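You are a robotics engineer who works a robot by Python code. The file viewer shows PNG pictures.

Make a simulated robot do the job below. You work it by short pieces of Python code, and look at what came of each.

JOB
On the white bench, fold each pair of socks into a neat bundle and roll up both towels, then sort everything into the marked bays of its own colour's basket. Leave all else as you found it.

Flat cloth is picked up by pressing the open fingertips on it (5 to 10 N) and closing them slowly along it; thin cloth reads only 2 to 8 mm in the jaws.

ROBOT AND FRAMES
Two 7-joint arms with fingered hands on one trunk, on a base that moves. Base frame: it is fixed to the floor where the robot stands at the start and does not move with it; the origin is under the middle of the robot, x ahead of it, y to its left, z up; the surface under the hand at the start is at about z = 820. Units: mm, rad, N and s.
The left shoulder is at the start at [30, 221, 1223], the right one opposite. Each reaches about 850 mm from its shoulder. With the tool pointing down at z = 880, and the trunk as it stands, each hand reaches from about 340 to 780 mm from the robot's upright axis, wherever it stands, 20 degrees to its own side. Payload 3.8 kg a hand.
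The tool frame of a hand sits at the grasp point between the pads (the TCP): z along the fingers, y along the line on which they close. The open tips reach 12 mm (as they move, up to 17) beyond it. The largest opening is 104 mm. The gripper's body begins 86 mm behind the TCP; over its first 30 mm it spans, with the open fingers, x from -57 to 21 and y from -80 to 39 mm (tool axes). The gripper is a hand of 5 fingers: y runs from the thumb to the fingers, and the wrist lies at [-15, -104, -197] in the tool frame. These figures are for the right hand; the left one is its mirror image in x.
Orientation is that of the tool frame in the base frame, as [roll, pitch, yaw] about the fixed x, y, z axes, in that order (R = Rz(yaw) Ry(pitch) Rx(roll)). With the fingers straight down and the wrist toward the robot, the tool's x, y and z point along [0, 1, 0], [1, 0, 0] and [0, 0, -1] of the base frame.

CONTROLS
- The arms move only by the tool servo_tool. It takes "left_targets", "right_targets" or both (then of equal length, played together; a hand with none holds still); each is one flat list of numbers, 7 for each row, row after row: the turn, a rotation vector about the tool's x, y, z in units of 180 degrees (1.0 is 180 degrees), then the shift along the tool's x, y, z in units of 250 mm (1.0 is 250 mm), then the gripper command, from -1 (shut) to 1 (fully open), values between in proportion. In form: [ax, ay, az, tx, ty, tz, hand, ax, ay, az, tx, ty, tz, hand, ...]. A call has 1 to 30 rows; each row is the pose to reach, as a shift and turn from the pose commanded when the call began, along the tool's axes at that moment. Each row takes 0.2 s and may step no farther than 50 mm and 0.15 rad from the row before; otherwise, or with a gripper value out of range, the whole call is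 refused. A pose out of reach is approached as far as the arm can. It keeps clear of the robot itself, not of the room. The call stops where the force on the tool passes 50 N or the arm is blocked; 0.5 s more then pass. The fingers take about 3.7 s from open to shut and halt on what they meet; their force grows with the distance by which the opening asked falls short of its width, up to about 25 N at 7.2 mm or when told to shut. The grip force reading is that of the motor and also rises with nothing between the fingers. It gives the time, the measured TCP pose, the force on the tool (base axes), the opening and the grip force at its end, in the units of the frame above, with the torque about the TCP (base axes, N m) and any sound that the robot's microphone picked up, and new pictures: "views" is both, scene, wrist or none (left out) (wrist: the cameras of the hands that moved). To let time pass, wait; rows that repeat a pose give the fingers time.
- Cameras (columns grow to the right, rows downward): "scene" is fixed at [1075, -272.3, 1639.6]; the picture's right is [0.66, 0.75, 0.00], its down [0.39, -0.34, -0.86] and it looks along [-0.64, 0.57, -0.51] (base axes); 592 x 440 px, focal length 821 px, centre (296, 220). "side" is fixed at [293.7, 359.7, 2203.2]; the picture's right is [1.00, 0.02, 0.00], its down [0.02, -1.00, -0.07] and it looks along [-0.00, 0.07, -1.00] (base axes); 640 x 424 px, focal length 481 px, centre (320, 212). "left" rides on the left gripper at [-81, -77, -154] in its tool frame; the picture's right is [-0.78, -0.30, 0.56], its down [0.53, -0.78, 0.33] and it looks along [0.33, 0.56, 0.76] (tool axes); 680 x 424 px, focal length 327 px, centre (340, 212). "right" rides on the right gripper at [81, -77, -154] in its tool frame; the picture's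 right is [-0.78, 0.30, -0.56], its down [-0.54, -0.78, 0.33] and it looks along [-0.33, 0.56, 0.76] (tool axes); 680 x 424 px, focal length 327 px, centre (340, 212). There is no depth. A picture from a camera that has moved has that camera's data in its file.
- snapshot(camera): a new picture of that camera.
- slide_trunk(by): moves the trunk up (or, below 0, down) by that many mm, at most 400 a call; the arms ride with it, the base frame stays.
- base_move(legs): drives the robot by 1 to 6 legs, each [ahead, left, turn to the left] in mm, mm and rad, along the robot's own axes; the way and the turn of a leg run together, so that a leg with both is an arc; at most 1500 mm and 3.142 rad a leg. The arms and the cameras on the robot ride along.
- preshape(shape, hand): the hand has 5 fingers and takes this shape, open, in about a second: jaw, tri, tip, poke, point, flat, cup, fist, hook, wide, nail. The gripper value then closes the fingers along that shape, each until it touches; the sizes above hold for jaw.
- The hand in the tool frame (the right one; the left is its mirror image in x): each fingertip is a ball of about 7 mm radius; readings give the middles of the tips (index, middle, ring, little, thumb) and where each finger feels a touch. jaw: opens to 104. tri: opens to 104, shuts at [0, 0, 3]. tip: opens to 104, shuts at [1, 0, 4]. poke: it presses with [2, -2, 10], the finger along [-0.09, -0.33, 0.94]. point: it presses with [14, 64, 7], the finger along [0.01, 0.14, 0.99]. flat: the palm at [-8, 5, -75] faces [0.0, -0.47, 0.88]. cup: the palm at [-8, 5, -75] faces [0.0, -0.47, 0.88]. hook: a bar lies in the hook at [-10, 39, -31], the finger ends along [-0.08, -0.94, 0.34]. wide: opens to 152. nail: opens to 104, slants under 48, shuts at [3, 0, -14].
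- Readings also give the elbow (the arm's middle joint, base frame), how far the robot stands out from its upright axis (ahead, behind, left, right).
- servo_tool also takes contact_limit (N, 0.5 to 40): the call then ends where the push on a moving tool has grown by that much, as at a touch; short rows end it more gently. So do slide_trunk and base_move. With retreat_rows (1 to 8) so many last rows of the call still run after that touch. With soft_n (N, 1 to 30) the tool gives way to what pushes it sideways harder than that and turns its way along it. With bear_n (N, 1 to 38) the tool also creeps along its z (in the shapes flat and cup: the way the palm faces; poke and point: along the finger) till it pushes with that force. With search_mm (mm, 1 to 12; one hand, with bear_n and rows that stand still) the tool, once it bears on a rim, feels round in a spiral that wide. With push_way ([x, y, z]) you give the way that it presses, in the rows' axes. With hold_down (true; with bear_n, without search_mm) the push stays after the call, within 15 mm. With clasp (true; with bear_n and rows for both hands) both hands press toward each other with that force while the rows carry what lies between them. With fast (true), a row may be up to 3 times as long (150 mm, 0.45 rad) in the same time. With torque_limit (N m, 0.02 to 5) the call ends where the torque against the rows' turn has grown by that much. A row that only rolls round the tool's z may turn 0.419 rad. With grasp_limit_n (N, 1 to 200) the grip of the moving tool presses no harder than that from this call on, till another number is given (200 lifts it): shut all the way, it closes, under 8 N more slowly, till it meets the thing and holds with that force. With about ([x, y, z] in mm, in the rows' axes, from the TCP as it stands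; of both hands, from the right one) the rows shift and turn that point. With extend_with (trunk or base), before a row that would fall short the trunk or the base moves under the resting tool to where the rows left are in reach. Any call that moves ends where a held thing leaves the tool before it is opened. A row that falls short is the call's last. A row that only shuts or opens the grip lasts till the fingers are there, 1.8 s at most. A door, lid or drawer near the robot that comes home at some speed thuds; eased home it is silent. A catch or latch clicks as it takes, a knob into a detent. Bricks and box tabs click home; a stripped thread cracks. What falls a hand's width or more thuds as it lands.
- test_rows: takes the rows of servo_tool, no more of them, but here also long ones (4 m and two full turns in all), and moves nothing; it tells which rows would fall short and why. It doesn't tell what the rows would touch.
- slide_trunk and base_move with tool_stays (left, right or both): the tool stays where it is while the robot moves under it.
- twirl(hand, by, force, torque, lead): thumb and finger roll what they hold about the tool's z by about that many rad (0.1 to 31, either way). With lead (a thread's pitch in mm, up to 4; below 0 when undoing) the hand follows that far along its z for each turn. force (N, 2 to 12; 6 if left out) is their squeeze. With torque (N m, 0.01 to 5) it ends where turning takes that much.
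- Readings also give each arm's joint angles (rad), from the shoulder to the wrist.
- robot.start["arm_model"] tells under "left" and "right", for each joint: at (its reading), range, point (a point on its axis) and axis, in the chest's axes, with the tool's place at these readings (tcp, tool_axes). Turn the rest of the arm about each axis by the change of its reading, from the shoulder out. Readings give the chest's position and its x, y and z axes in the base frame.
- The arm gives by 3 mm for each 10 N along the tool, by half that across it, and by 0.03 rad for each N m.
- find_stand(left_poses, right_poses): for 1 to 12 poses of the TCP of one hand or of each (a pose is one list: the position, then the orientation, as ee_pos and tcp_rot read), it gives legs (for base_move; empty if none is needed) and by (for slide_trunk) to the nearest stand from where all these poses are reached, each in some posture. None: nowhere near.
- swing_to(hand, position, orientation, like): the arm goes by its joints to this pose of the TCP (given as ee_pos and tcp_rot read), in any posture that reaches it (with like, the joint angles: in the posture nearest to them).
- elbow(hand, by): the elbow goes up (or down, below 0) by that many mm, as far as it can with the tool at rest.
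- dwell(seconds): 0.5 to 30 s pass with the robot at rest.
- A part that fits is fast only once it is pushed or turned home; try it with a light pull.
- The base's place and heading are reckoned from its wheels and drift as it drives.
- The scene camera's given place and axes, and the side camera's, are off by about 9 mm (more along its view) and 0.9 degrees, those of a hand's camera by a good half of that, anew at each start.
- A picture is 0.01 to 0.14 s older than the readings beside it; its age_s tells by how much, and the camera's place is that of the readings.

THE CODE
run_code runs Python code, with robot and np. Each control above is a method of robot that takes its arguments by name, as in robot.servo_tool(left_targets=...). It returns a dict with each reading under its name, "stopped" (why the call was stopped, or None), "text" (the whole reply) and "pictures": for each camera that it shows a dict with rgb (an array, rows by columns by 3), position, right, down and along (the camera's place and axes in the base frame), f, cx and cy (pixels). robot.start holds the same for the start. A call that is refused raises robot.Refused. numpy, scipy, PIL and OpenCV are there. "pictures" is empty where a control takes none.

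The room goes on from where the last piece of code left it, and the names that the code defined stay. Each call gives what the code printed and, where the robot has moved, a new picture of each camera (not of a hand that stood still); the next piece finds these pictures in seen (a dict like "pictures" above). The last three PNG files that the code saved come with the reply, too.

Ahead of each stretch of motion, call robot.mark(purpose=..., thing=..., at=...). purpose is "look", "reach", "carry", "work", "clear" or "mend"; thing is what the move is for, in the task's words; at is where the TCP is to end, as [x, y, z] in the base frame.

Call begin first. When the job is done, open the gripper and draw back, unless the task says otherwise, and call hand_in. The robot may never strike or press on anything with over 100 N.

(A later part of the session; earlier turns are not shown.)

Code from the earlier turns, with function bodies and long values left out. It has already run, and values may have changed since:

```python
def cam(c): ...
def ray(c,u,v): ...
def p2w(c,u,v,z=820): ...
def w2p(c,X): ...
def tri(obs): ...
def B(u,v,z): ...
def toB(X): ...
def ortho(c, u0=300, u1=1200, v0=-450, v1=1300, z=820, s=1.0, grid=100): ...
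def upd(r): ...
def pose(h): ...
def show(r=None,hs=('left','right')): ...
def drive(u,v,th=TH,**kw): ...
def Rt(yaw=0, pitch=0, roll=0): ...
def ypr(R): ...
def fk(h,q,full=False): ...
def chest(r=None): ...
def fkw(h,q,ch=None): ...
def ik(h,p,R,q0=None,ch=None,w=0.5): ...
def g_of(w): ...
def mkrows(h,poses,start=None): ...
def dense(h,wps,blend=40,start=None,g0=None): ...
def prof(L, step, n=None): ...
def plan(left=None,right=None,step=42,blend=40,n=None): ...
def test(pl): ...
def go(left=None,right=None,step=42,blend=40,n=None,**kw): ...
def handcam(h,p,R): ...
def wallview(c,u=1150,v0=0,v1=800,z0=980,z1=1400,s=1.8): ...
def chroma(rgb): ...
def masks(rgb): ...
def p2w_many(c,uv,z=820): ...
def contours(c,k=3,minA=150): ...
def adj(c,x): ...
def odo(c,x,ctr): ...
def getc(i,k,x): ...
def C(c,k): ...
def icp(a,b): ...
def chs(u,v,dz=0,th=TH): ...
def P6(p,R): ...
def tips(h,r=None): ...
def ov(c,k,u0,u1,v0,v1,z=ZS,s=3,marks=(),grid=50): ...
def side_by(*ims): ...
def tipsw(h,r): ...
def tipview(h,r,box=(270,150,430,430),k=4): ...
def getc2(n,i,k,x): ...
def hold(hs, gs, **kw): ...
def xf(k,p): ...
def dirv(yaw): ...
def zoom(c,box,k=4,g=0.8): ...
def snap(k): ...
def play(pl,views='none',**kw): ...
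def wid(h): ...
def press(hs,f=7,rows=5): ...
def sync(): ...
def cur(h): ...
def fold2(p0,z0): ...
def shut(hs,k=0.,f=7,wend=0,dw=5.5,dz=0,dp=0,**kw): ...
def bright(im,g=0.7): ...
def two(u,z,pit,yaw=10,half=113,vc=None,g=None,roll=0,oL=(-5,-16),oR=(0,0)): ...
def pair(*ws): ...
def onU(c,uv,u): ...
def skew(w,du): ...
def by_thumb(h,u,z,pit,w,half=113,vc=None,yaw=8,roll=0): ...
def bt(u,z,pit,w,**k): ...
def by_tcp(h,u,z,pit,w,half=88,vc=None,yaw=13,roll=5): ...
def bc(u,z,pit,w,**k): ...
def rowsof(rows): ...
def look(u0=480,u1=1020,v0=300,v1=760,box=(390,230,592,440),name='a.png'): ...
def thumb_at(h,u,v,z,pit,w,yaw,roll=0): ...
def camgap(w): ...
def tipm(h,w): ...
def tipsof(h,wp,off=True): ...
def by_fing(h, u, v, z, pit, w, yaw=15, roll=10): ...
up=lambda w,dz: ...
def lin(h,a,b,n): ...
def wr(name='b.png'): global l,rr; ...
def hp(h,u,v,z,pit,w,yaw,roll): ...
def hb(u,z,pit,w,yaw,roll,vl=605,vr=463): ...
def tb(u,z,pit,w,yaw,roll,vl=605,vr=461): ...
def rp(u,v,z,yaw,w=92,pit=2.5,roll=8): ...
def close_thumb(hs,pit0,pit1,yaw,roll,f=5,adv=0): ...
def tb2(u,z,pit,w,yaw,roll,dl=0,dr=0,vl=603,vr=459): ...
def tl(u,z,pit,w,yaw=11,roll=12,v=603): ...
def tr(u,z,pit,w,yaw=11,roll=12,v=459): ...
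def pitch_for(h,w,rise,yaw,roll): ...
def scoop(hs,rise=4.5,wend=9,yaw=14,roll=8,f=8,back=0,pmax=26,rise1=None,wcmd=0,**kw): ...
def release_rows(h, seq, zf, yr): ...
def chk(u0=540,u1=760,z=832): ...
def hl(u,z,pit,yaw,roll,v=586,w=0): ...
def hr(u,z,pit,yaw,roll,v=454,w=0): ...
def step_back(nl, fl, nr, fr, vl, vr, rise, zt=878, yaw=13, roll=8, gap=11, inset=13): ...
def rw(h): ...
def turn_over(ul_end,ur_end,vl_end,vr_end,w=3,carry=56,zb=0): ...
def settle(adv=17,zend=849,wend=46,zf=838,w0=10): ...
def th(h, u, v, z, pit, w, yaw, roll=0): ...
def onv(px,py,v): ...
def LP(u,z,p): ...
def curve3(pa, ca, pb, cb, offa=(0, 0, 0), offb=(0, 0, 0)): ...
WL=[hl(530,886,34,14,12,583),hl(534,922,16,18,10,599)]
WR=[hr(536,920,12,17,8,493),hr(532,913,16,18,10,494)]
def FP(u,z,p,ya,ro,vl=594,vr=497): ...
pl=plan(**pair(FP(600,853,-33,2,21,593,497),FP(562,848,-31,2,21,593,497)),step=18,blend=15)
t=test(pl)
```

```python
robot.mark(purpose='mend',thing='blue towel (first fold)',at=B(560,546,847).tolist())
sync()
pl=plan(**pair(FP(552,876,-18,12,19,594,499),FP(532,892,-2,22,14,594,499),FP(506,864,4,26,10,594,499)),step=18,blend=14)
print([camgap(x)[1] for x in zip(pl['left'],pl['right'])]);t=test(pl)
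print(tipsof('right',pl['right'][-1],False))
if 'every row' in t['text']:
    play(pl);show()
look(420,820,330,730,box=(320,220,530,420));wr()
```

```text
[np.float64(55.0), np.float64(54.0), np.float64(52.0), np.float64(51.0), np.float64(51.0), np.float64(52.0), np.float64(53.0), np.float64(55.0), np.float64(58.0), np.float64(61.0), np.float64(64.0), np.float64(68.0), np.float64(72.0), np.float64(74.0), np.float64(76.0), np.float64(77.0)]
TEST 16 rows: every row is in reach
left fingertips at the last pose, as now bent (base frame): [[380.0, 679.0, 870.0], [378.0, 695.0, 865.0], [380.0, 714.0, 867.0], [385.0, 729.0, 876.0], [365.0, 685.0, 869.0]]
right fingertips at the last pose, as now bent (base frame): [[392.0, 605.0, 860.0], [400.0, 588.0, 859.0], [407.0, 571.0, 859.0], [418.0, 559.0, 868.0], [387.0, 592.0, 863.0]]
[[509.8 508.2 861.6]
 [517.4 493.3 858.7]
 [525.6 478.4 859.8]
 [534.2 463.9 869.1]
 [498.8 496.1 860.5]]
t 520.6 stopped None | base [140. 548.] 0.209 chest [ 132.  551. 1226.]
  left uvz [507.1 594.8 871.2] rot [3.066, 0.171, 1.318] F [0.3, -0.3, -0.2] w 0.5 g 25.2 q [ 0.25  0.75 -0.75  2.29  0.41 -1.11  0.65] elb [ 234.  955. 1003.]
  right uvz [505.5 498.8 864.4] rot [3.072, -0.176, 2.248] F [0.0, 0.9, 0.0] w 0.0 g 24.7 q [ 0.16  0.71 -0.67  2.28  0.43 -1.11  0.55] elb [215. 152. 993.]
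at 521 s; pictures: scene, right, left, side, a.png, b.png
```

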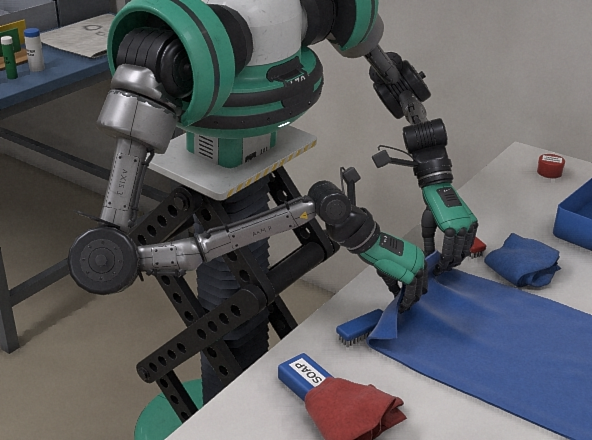

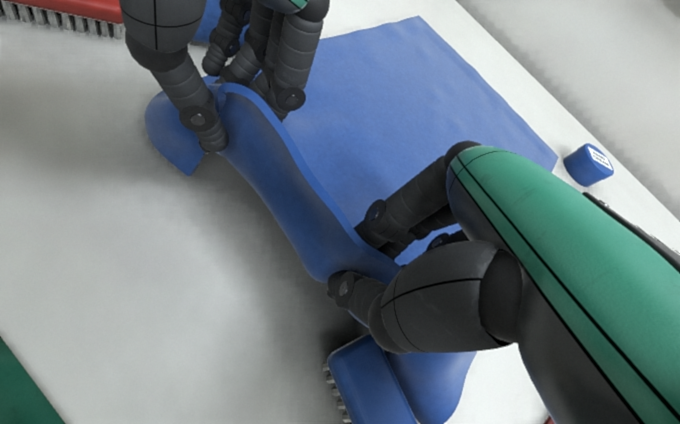

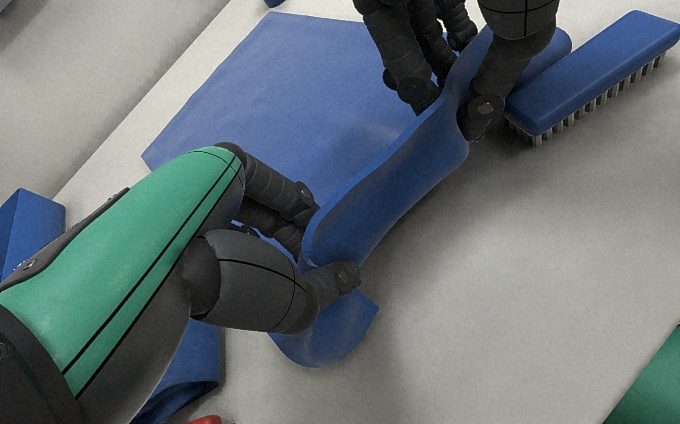

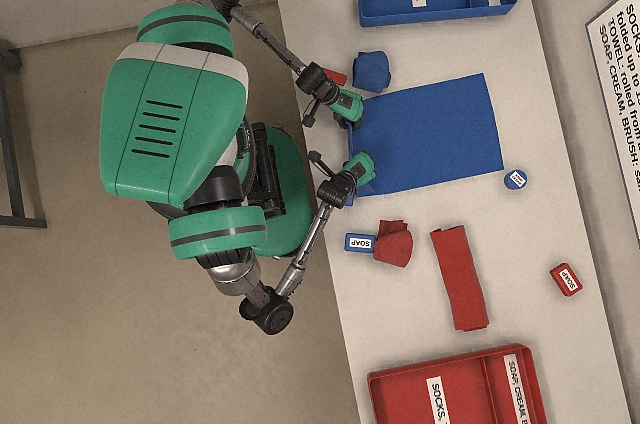

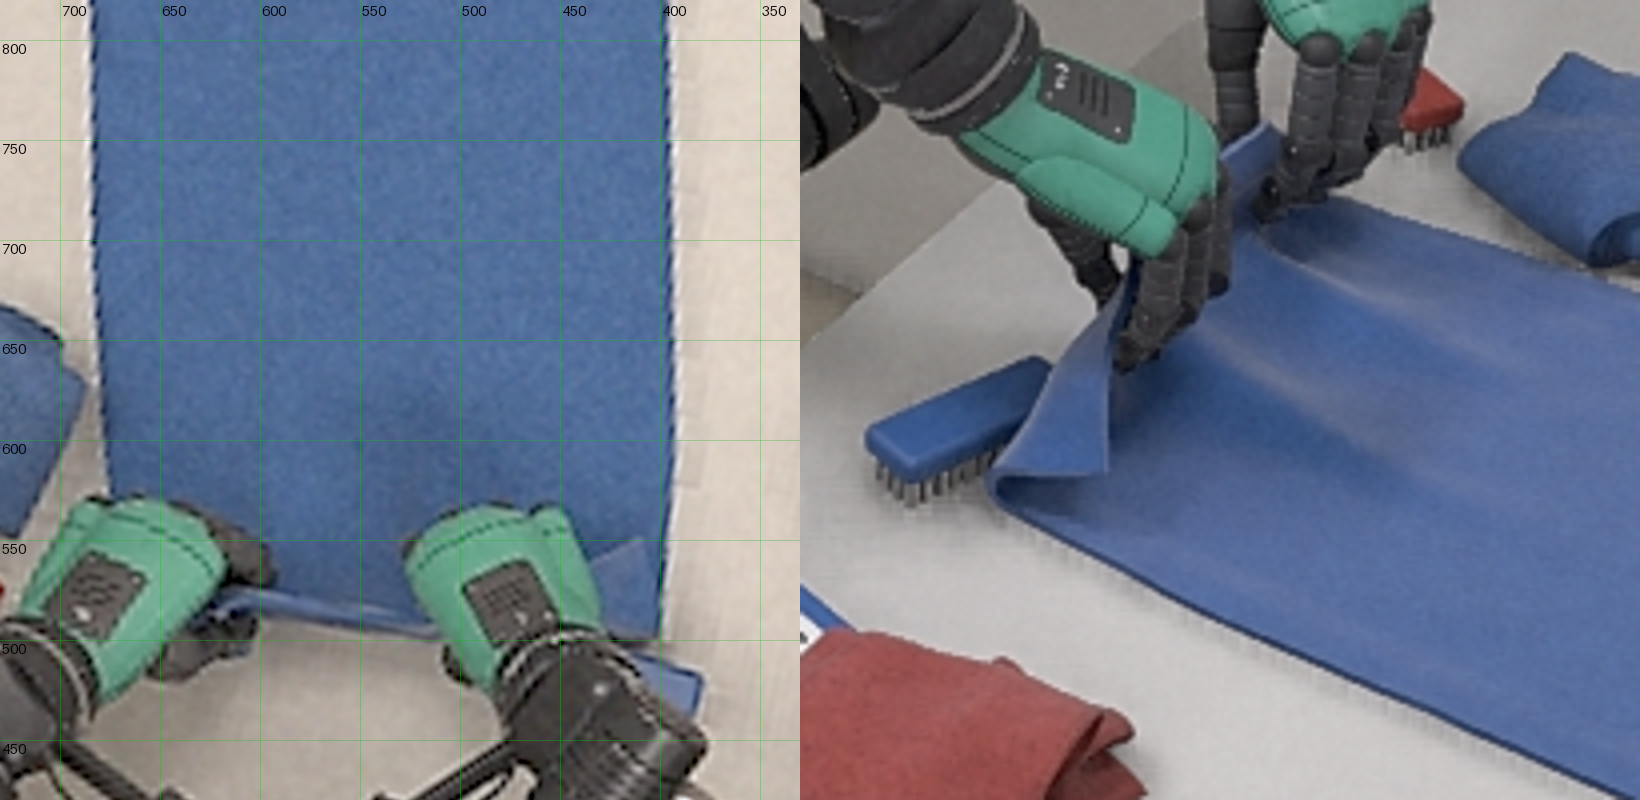

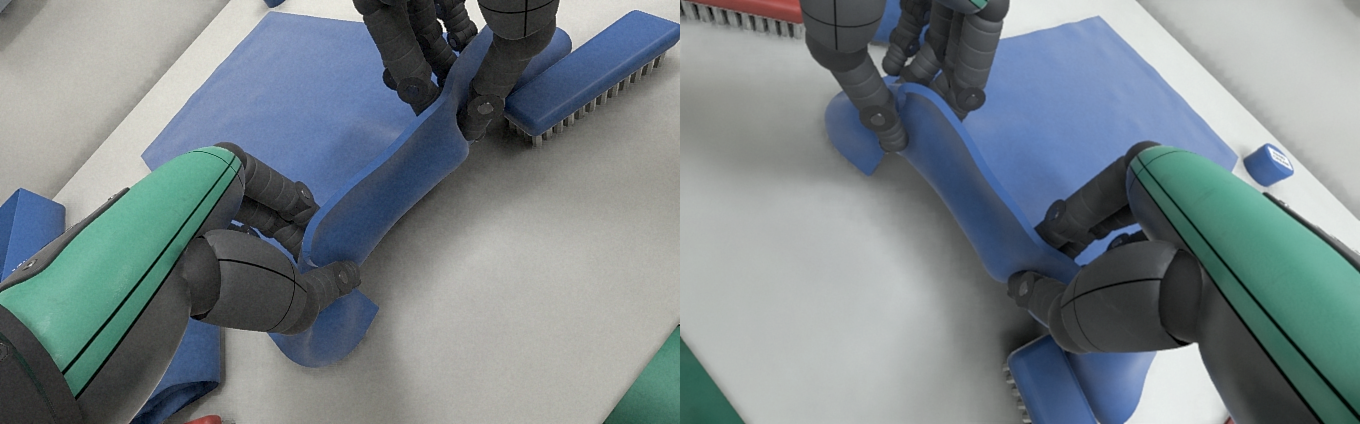

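```python
robot.mark(purpose='work',thing='blue towel (first fold)',at=B(548,546,846).tolist())
pl=plan(**pair(FP(522,859,-9,26,13,594,499),FP(540,851,-22,24,17,594,499),FP(549,846,-30,20,20,594,499)),step=12,blend=8)
print([camgap(x)[1] for x in zip(pl['left'],pl['right'])]);t=test(pl)
if 'every row' in t['text']:
    play(pl);show();print(np.round(tips('left')),np.round(tips('right')))
look(420,820,330,730,box=(320,220,530,420));wr()
```

```text
[np.float64(77.0), np.float64(74.0), np.float64(71.0), np.float64(68.0), np.float64(66.0), np.float64(63.0), np.float64(60.0), np.float64(57.0), np.float64(54.0), np.float64(52.0), np.float64(49.0), np.float64(47.0), np.float64(45.0), np.float64(43.0), np.float64(41.0), np.float64(40.0), np.float64(39.0), np.float64(38.0), np.float64(38.0), np.float64(38.0)]
TEST 20 rows: every row is in reach
left fingertips at the last pose, as now bent (base frame): [[422.0, 688.0, 848.0], [412.0, 703.0, 846.0], [414.0, 722.0, 845.0], [422.0, 738.0, 850.0], [409.0, 691.0, 857.0]]
right fingertips at the last pose, as now bent (base frame): [[433.0, 613.0, 840.0], [438.0, 595.0, 838.0], [443.0, 577.0, 838.0], [456.0, 565.0, 842.0], [429.0, 602.0, 847.0]]
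t 524.9 stopped None | base [140. 548.] 0.209 chest [ 132.  551. 1226.]
  left uvz [550.4 593.3 853.3] rot [-2.591, 0.299, 1.61] F [-0.2, -0.2, 0.2] w 0.7 g 25.5 q [ 0.6   0.44 -0.73  1.73  0.88 -1.58  0.63] elb [ 330.  879. 1000.]
  right uvz [549.6 499.2 845.4] rot [-2.593, -0.3, 1.954] F [-0.3, 1.0, 0.2] w 0.0 g 25.0 q [ 0.55  0.42 -0.67  1.72  0.84 -1.6   0.57] elb [320. 227. 991.]
[[556. 586. 847.]
 [551. 602. 847.]
 [555. 620. 845.]
 [566. 634. 850.]
 [544. 590. 856.]] [[551. 509. 839.]
 [552. 491. 839.]
 [553. 473. 838.]
 [565. 458. 842.]
 [546. 500. 846.]]
at 525 s; pictures: scene, right, left, side, a.png, b.png
```

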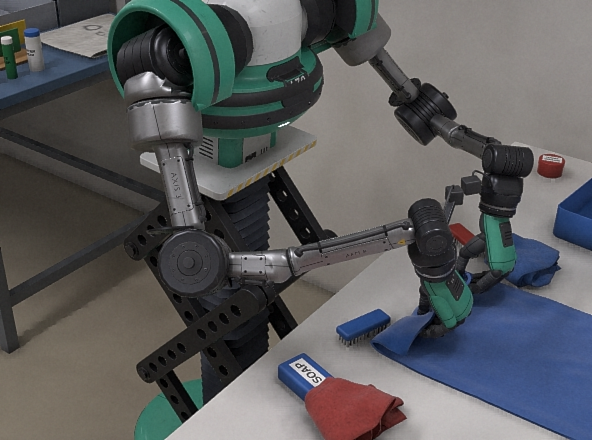

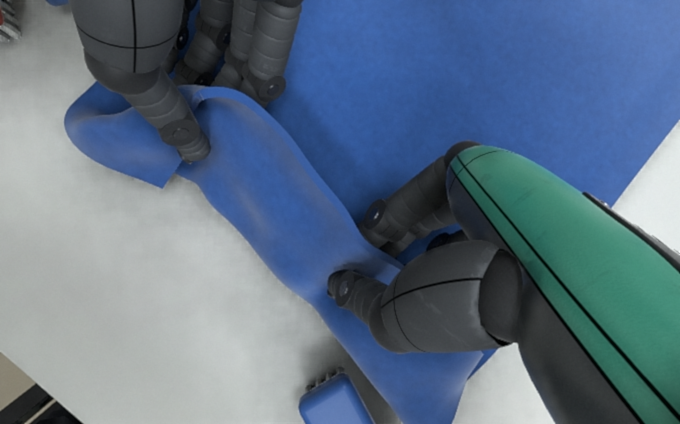

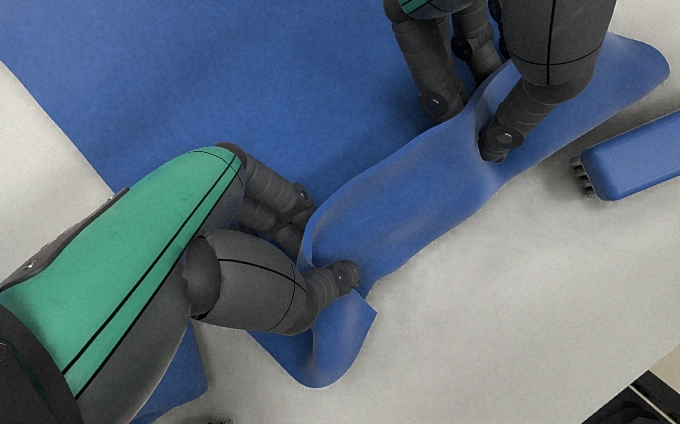

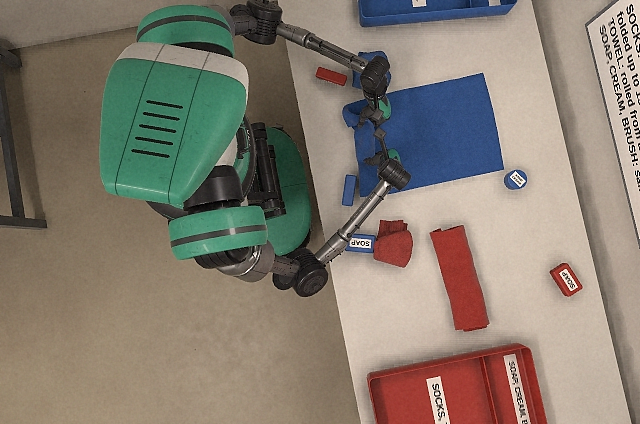

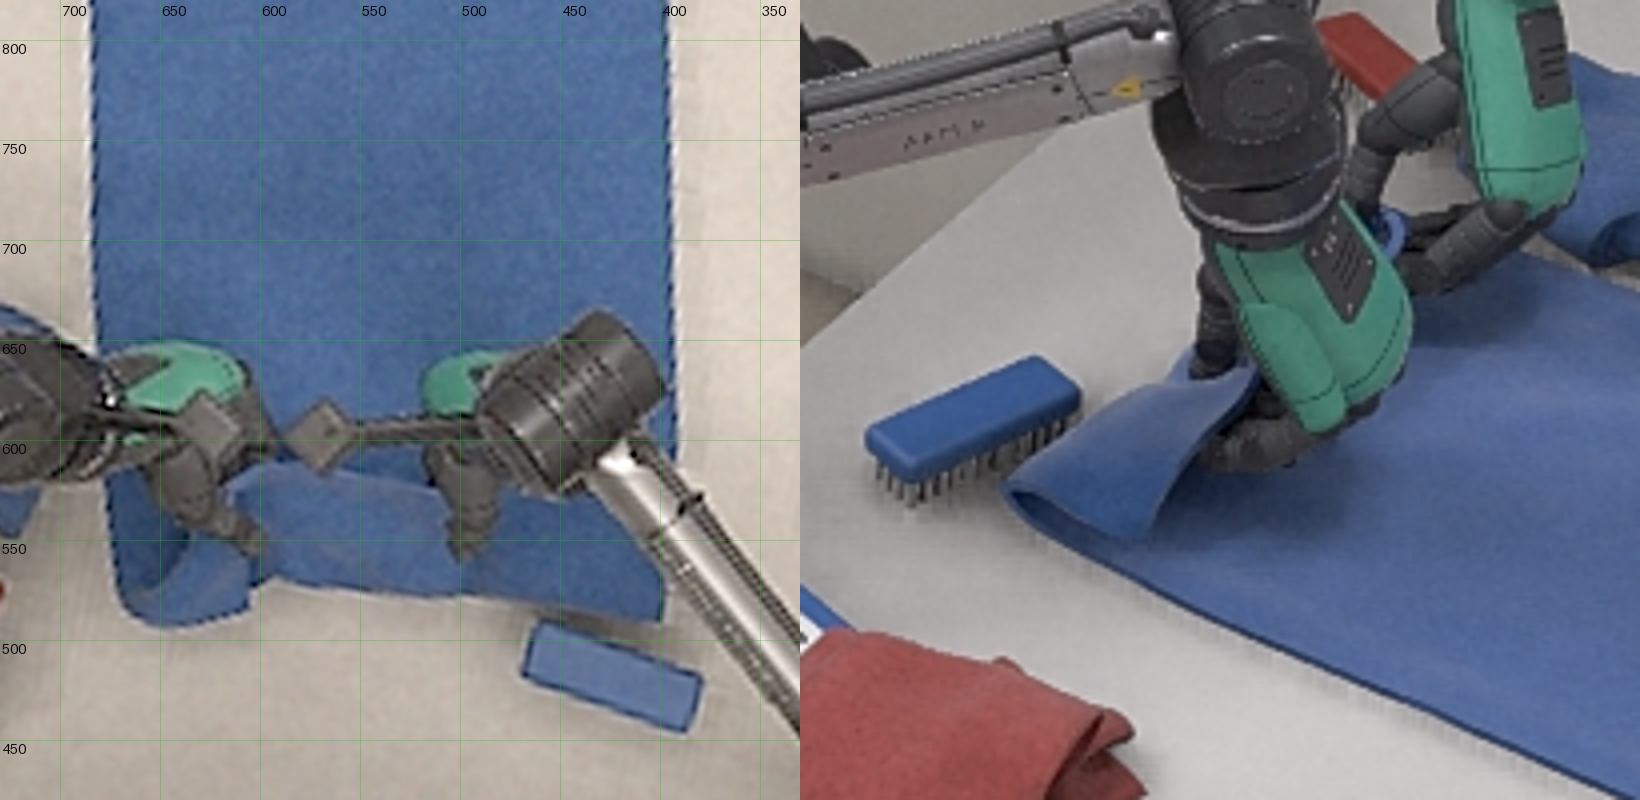

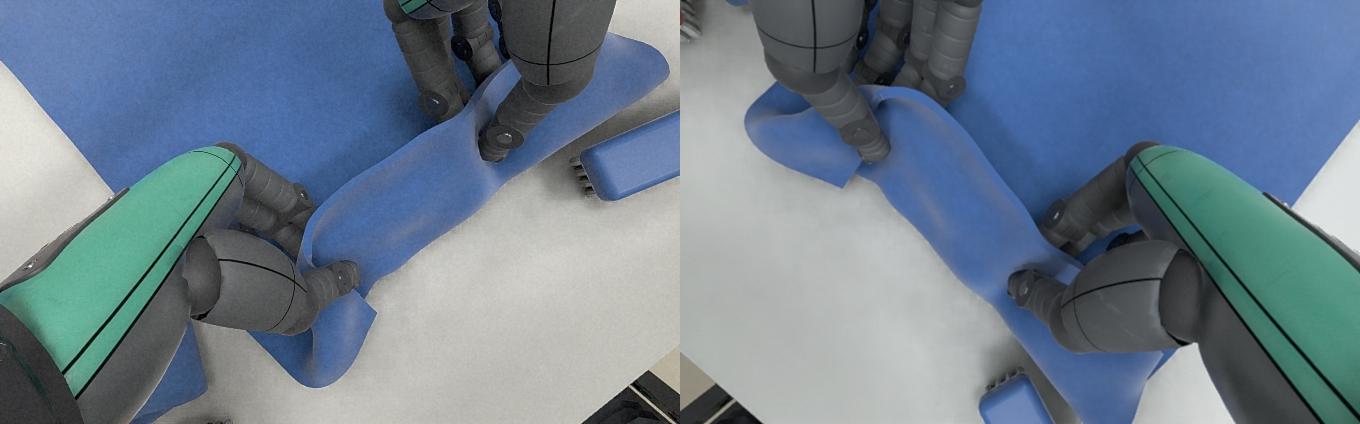

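```python
sync()
P={}
for h,dz,yr in (('left',8,(20,28,20,15)),('right',0,(20,17,20,14))):
    t=tips(h)[4];z0=t[2];n=9;fs=np.arange(1,n+1)/n
    seq=[(t[0]+3*f,z0+(838+dz-z0)*f**1.4,5+(48-5)*(i/(n-1))) for i,f in enumerate(fs)]
    P[h]=release_rows(h,seq,837+dz,(t[1]+(3 if h=='left' else -2),)+yr)
print([camgap(x)[1] for x in zip(P['left'],P['right'])]);print([ypr(x[1]).tolist() for x in P['left']]);t=test(P)
if 'every row' in t['text']:
    play(P);show();print(np.round(tips('left')),np.round(tips('right')))
look(420,820,330,730,box=(320,220,530,420));wr()
```

```text
[np.float64(45.0), np.float64(56.0), np.float64(66.0), np.float64(75.0), np.float64(74.0), np.float64(72.0), np.float64(70.0), np.float64(67.0), np.float64(64.0)]
[[-20.9, -23.0, -19.4], [-21.8, -16.0, -18.9], [-22.7, -9.0, -18.3], [-23.6, -3.5, -17.8], [-24.4, -1.7, -17.2], [-25.3, -0.2, -16.7], [-26.2, 1.1, -16.1], [-27.1, 2.2, -15.6], [-28.0, 3.3, -15.0]]
TEST 9 rows: every row is in reach
left fingertips at the last pose, as now bent (base frame): [[450.0, 679.0, 849.0], [446.0, 694.0, 844.0], [451.0, 712.0, 844.0], [457.0, 728.0, 852.0], [436.0, 683.0, 850.0]]
right fingertips at the last pose, as now bent (base frame): [[463.0, 627.0, 839.0], [469.0, 610.0, 837.0], [473.0, 591.0, 835.0], [483.0, 578.0, 844.0], [457.0, 616.0, 841.0]]
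t 527.3 stopped None | base [140. 548.] 0.209 chest [ 132.  551. 1226.]
  left uvz [575.  579.  851.2] rot [3.085, 0.26, 1.281] F [-0.2, 0.1, 0.0] w 46.7 g 0.0 q [ 0.39  0.6  -0.73  1.98  0.64 -1.03  0.44] elb [272. 920. 990.]
  right uvz [579.3 506.4 842.7] rot [3.093, -0.244, 2.085] F [-0.1, 0.3, 0.2] w 45.5 g 0.2 q [ 0.29  0.55 -0.67  2.01  0.42 -1.08  0.61] elb [251. 193. 976.]
[[599. 559. 851.]
 [608. 573. 846.]
 [615. 587. 845.]
 [626. 600. 854.]
 [547. 593. 847.]] [[607. 522. 842.]
 [612. 506. 837.]
 [618. 490. 838.]
 [624. 473. 846.]
 [549. 497. 838.]]
at 527 s; pictures: scene, right, left, side, a.png, b.png
```

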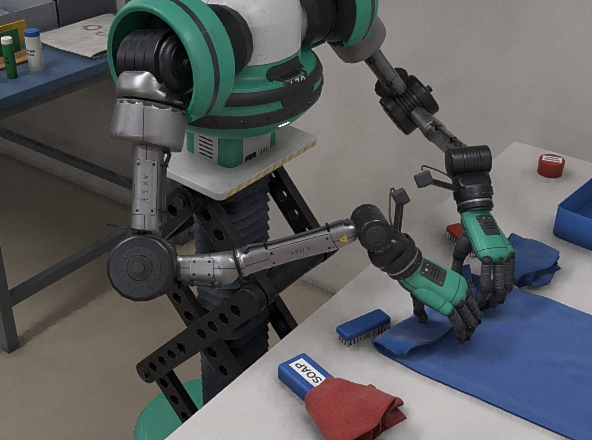

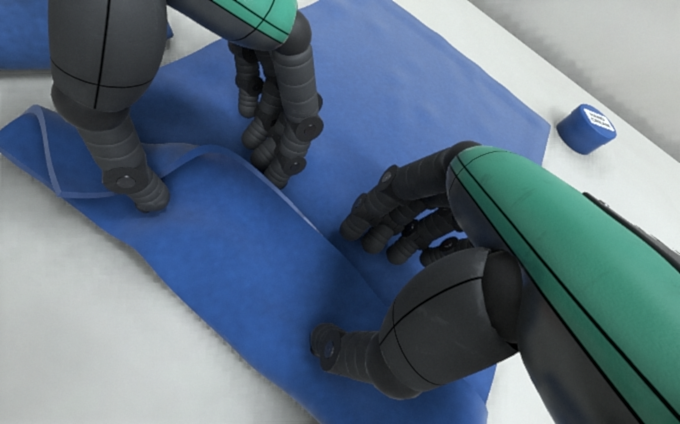

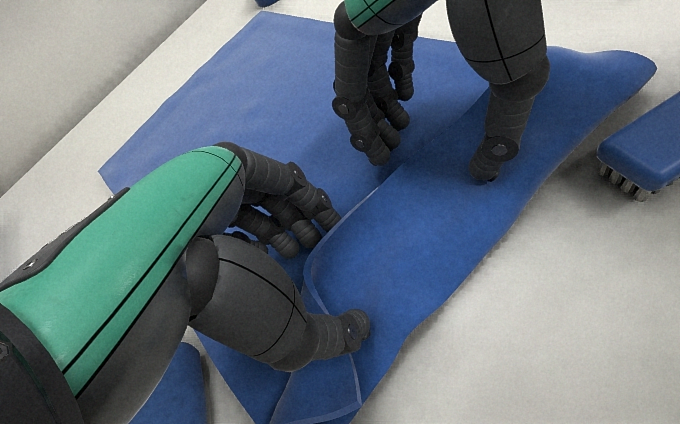

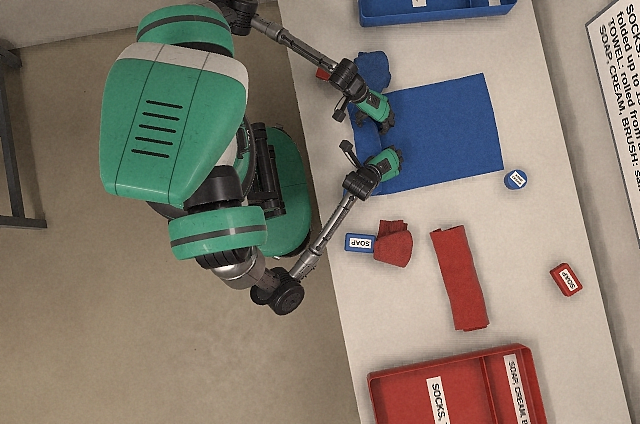

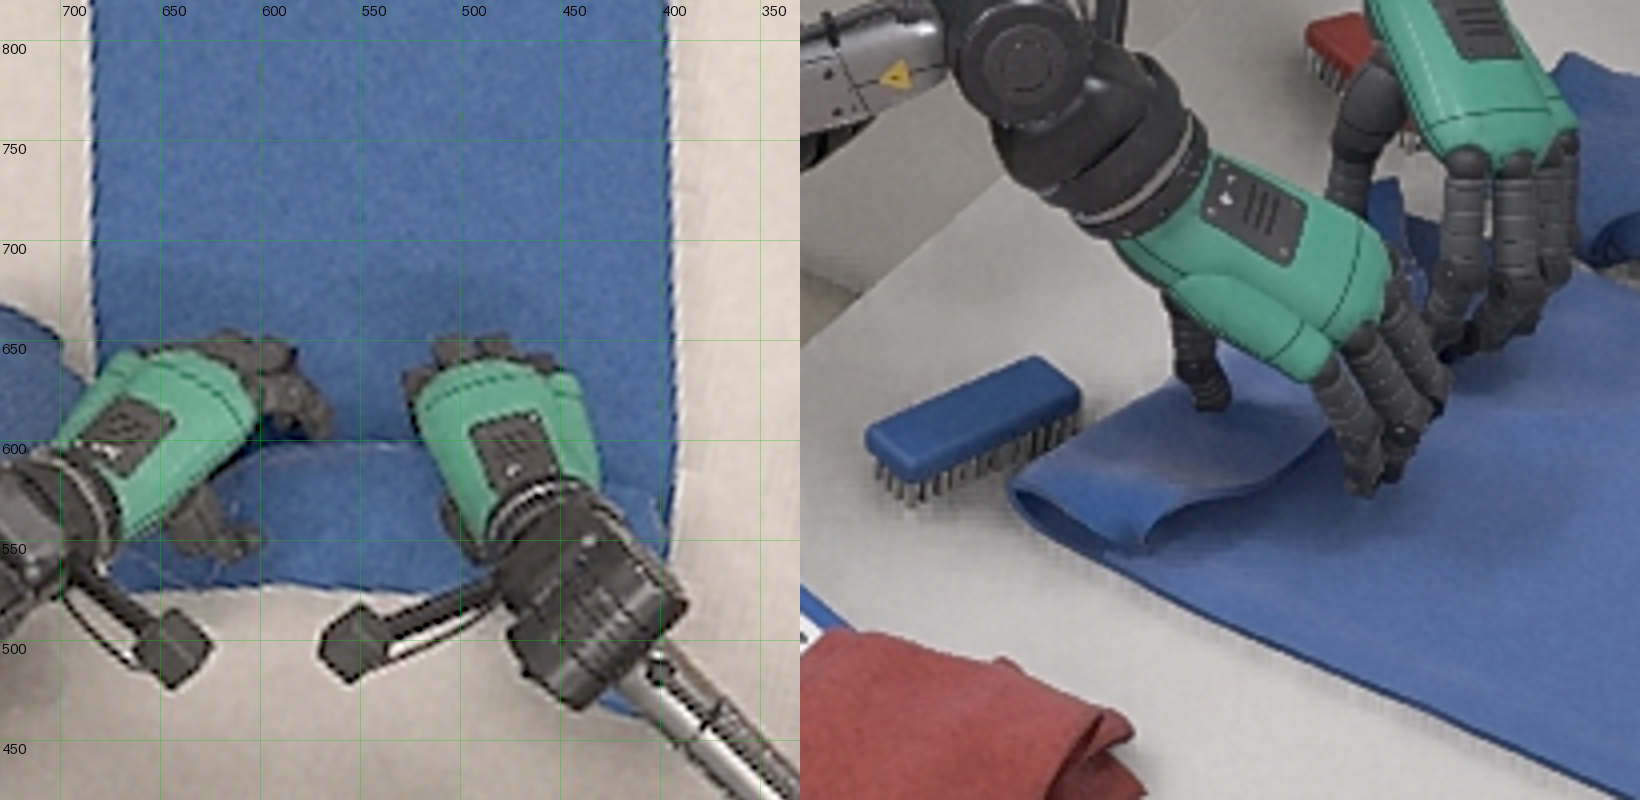

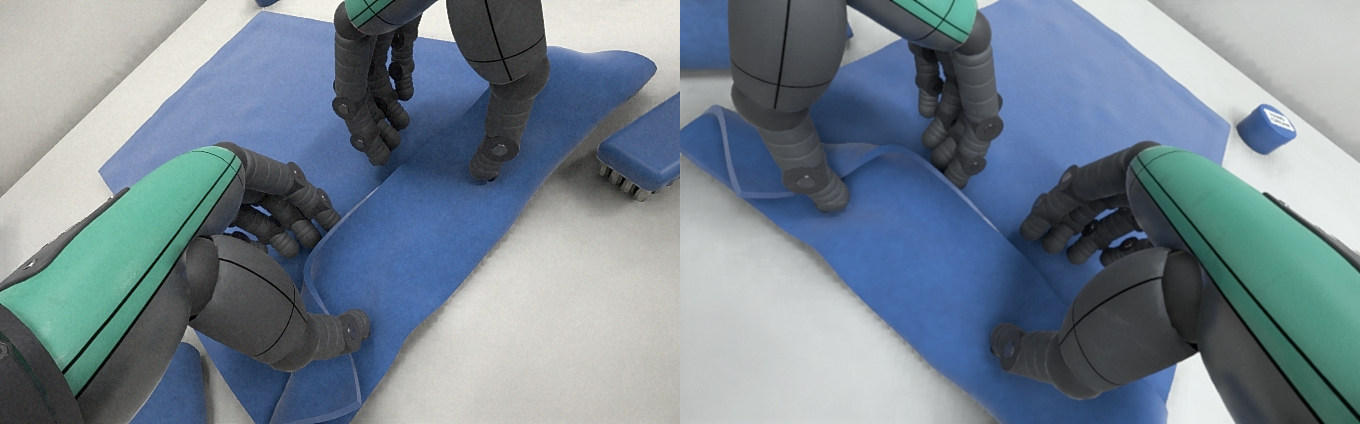

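```python
sync()
WL=[th('left',548,608,851,7,47,26,6),th('left',558,634,857,9,47,24,1),th('left',574,652,860,10,47,24,0)]
pl=plan(left=WL,step=14,blend=8);print([camgap((x,pose('right')+(0,)))[1] for x in pl['left']]);t=test(pl)
if 'every row' in t['text']:
    play(pl);show();print(np.round(tips('left')))
look(420,820,330,730,box=(320,220,530,420));wr()
```

```text
[np.float64(63.0), np.float64(61.0), np.float64(60.0), np.float64(59.0), np.float64(58.0), np.float64(62.0), np.float64(67.0), np.float64(73.0), np.float64(82.0), np.float64(86.0)]
TEST 10 rows: every row is in reach
left fingertips at the last pose, as now bent (base frame): [[485.0, 739.0, 869.0], [489.0, 756.0, 869.0], [492.0, 772.0, 872.0], [495.0, 786.0, 885.0], [426.0, 758.0, 859.0]]
t 529.9 stopped None | base [140. 548.] 0.209 chest [ 132.  551. 1226.]
  left uvz [602.6 639.7 867.5] rot [2.969, -0.002, 1.361] F [-0.3, -0.1, 0.1] w 47.6 g 0.0 q [ 0.34  0.7  -0.69  2.09  0.34 -1.03  0.51] elb [ 256.  943. 1001.]
  right uvz [579.2 506.1 842.5] rot [3.093, -0.244, 2.083] F [-0.1, 0.4, 0.2] w 45.5 g 0.0 q [ 0.29  0.55 -0.67  2.01  0.42 -1.08  0.61] elb [250. 192. 976.]
[[628. 622. 869.]
 [636. 637. 869.]
 [642. 652. 872.]
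 [648. 666. 885.]
 [574. 652. 860.]]
at 530 s; pictures: scene, left, side, a.png, b.png
```

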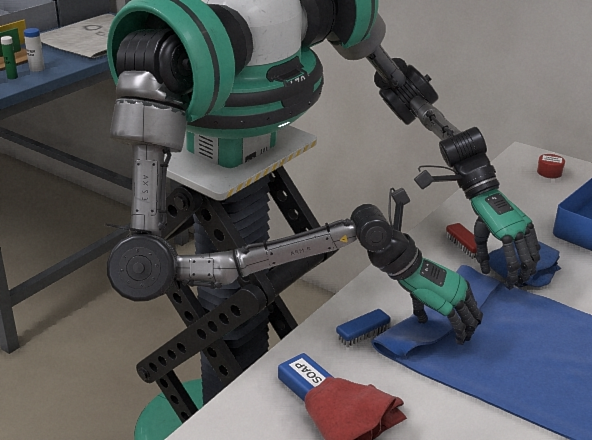

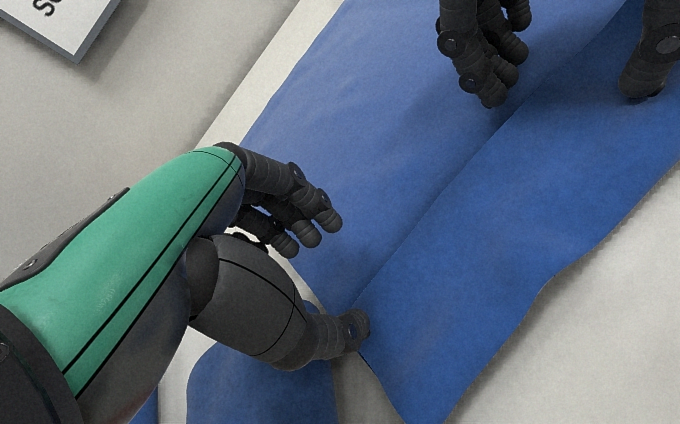

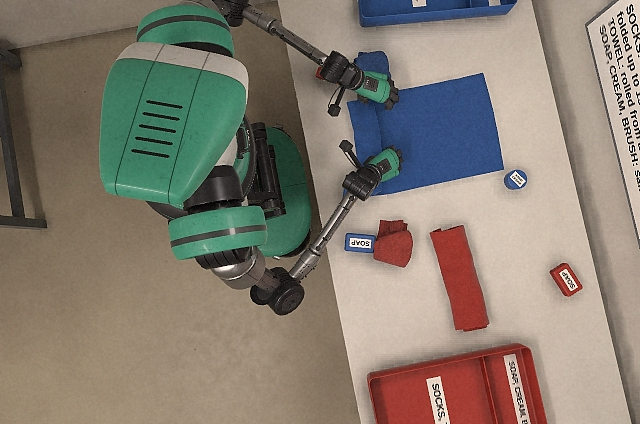

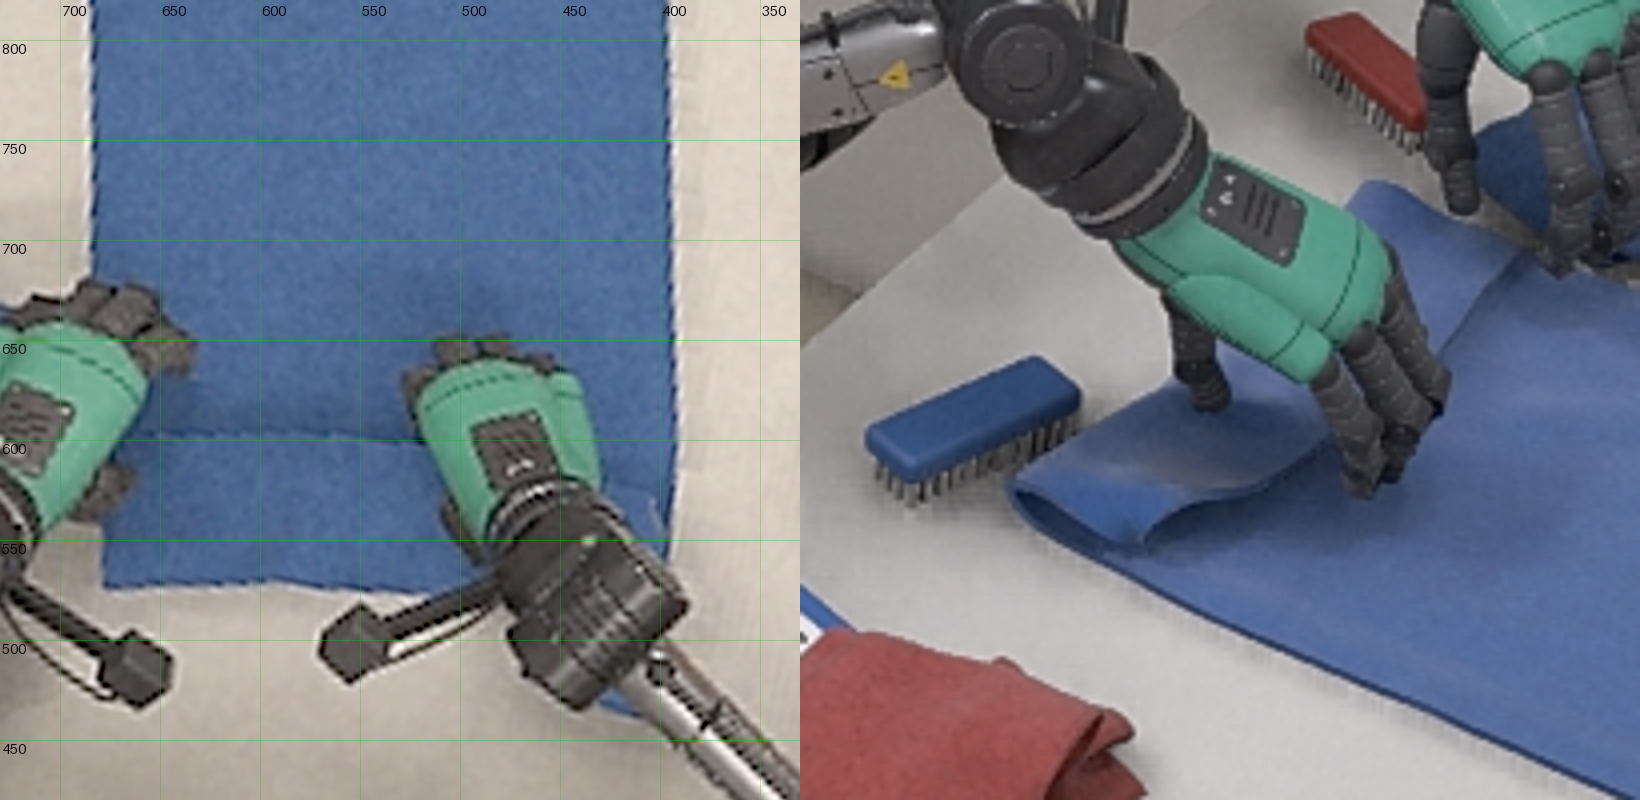

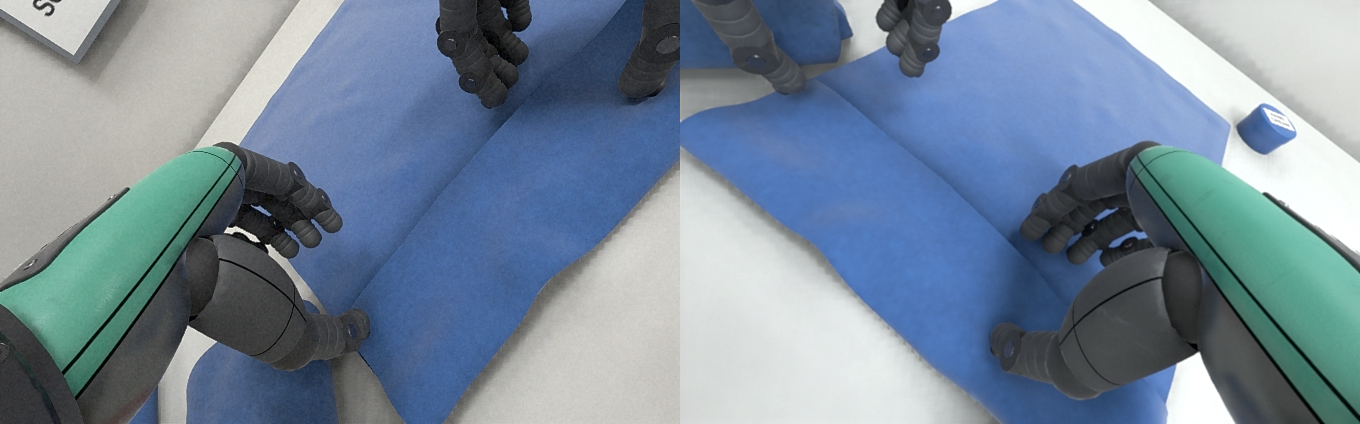

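```python
chk(460,700,z=829)
```

```text
at 530 s; pictures: a.png, b.png, c.png
```

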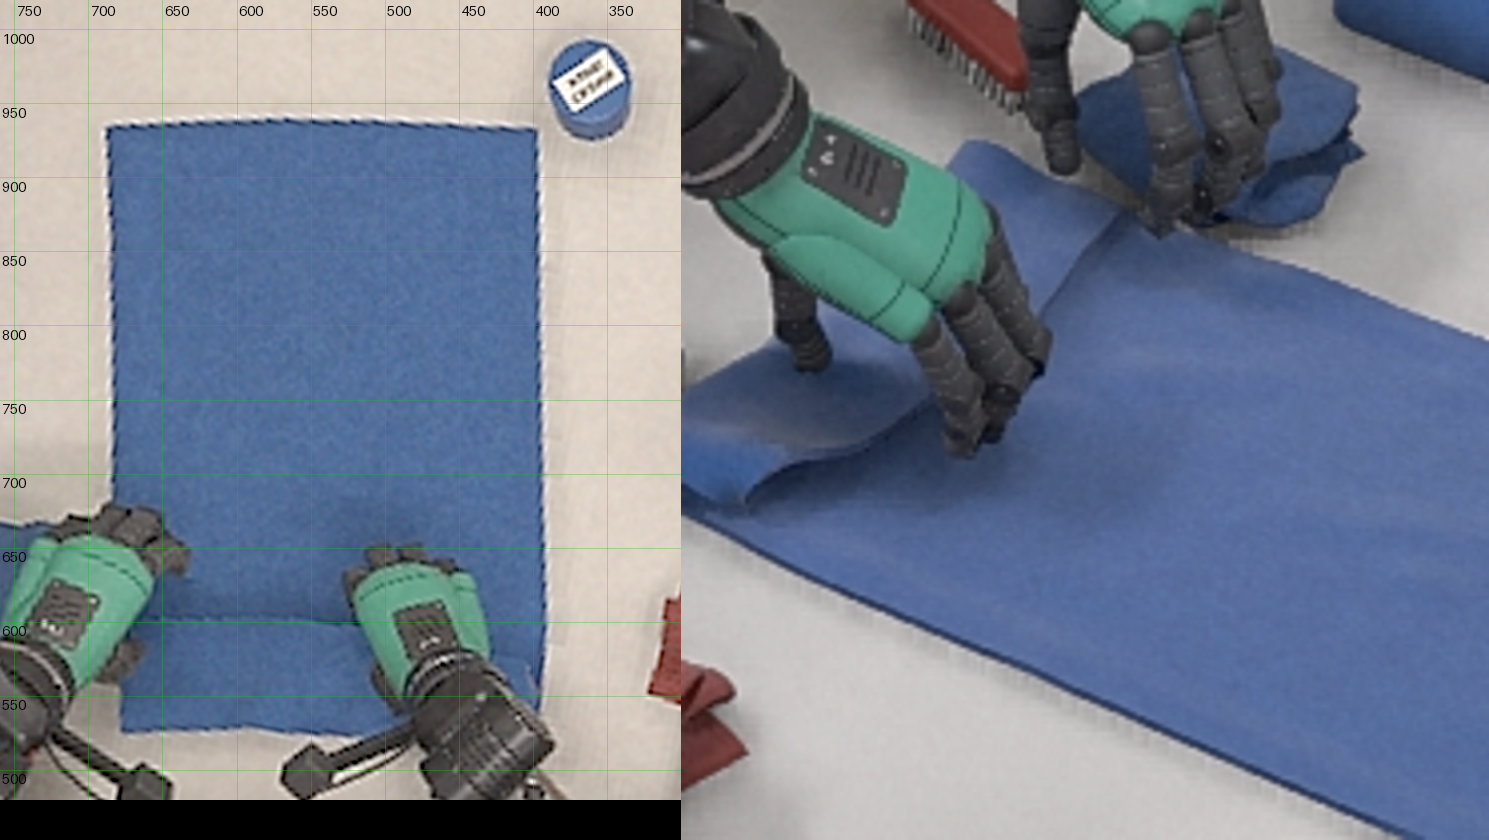

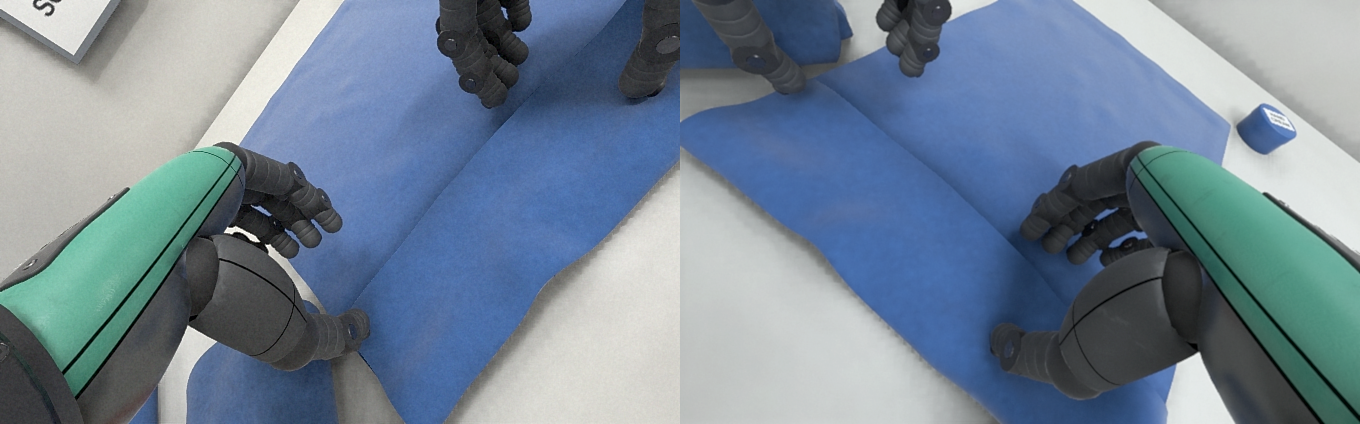

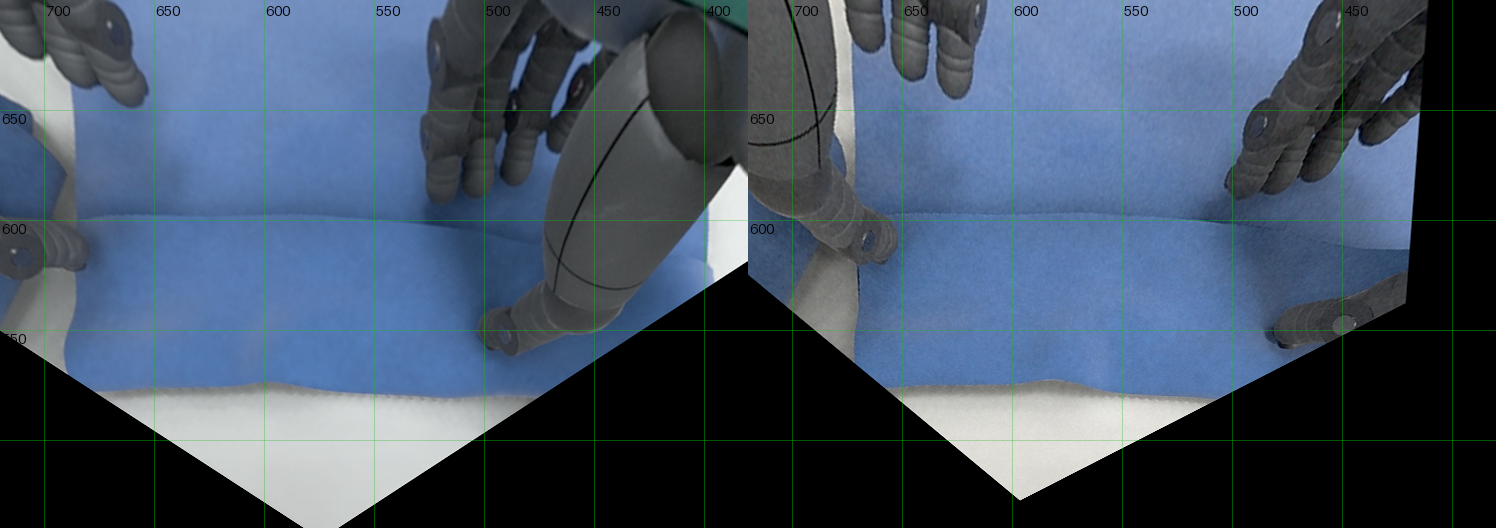

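```python
robot.mark(purpose='work',thing='blue towel (roll it)',at=B(540,550,836).tolist())
sync()
step_back(525,580,520,578,605,492,4.5,zt=874,yaw=16,roll=11)
show();print(np.round(tips('left')),np.round(tips('right')))
chk(460,700,z=829)
```

```text
[np.float64(87.0), np.float64(89.0), np.float64(93.0), np.float64(91.0), np.float64(78.0), np.float64(68.0), np.float64(58.0), np.float64(57.0), np.float64(57.0)]
t 533.1 stopped None | base [140. 548.] 0.209 chest [ 131.  551. 1225.]
  left uvz [539.7 597.5 844.3] rot [2.992, 0.195, 1.475] F [0.1, 0.4, 5.8] w 40.2 g 0.1 q [ 0.15  0.65 -0.71  2.18  0.2  -1.02  0.75] elb [215. 933. 981.]
  right uvz [537.2 500.8 835.1] rot [2.996, -0.19, 2.09] F [-0.8, -1.2, 6.4] w 43.7 g 0.1 q [ 0.11  0.62 -0.68  2.17  0.19 -1.    0.7 ] elb [204. 174. 976.]
[[564. 584. 846.]
 [569. 600. 842.]
 [575. 617. 844.]
 [579. 632. 852.]
 [514. 603. 837.]] [[563. 515. 836.]
 [568. 499. 833.]
 [573. 482. 833.]
 [578. 468. 843.]
 [508. 493. 828.]]
at 533 s; pictures: scene, right, left, side, a.png, b.png, c.png
```

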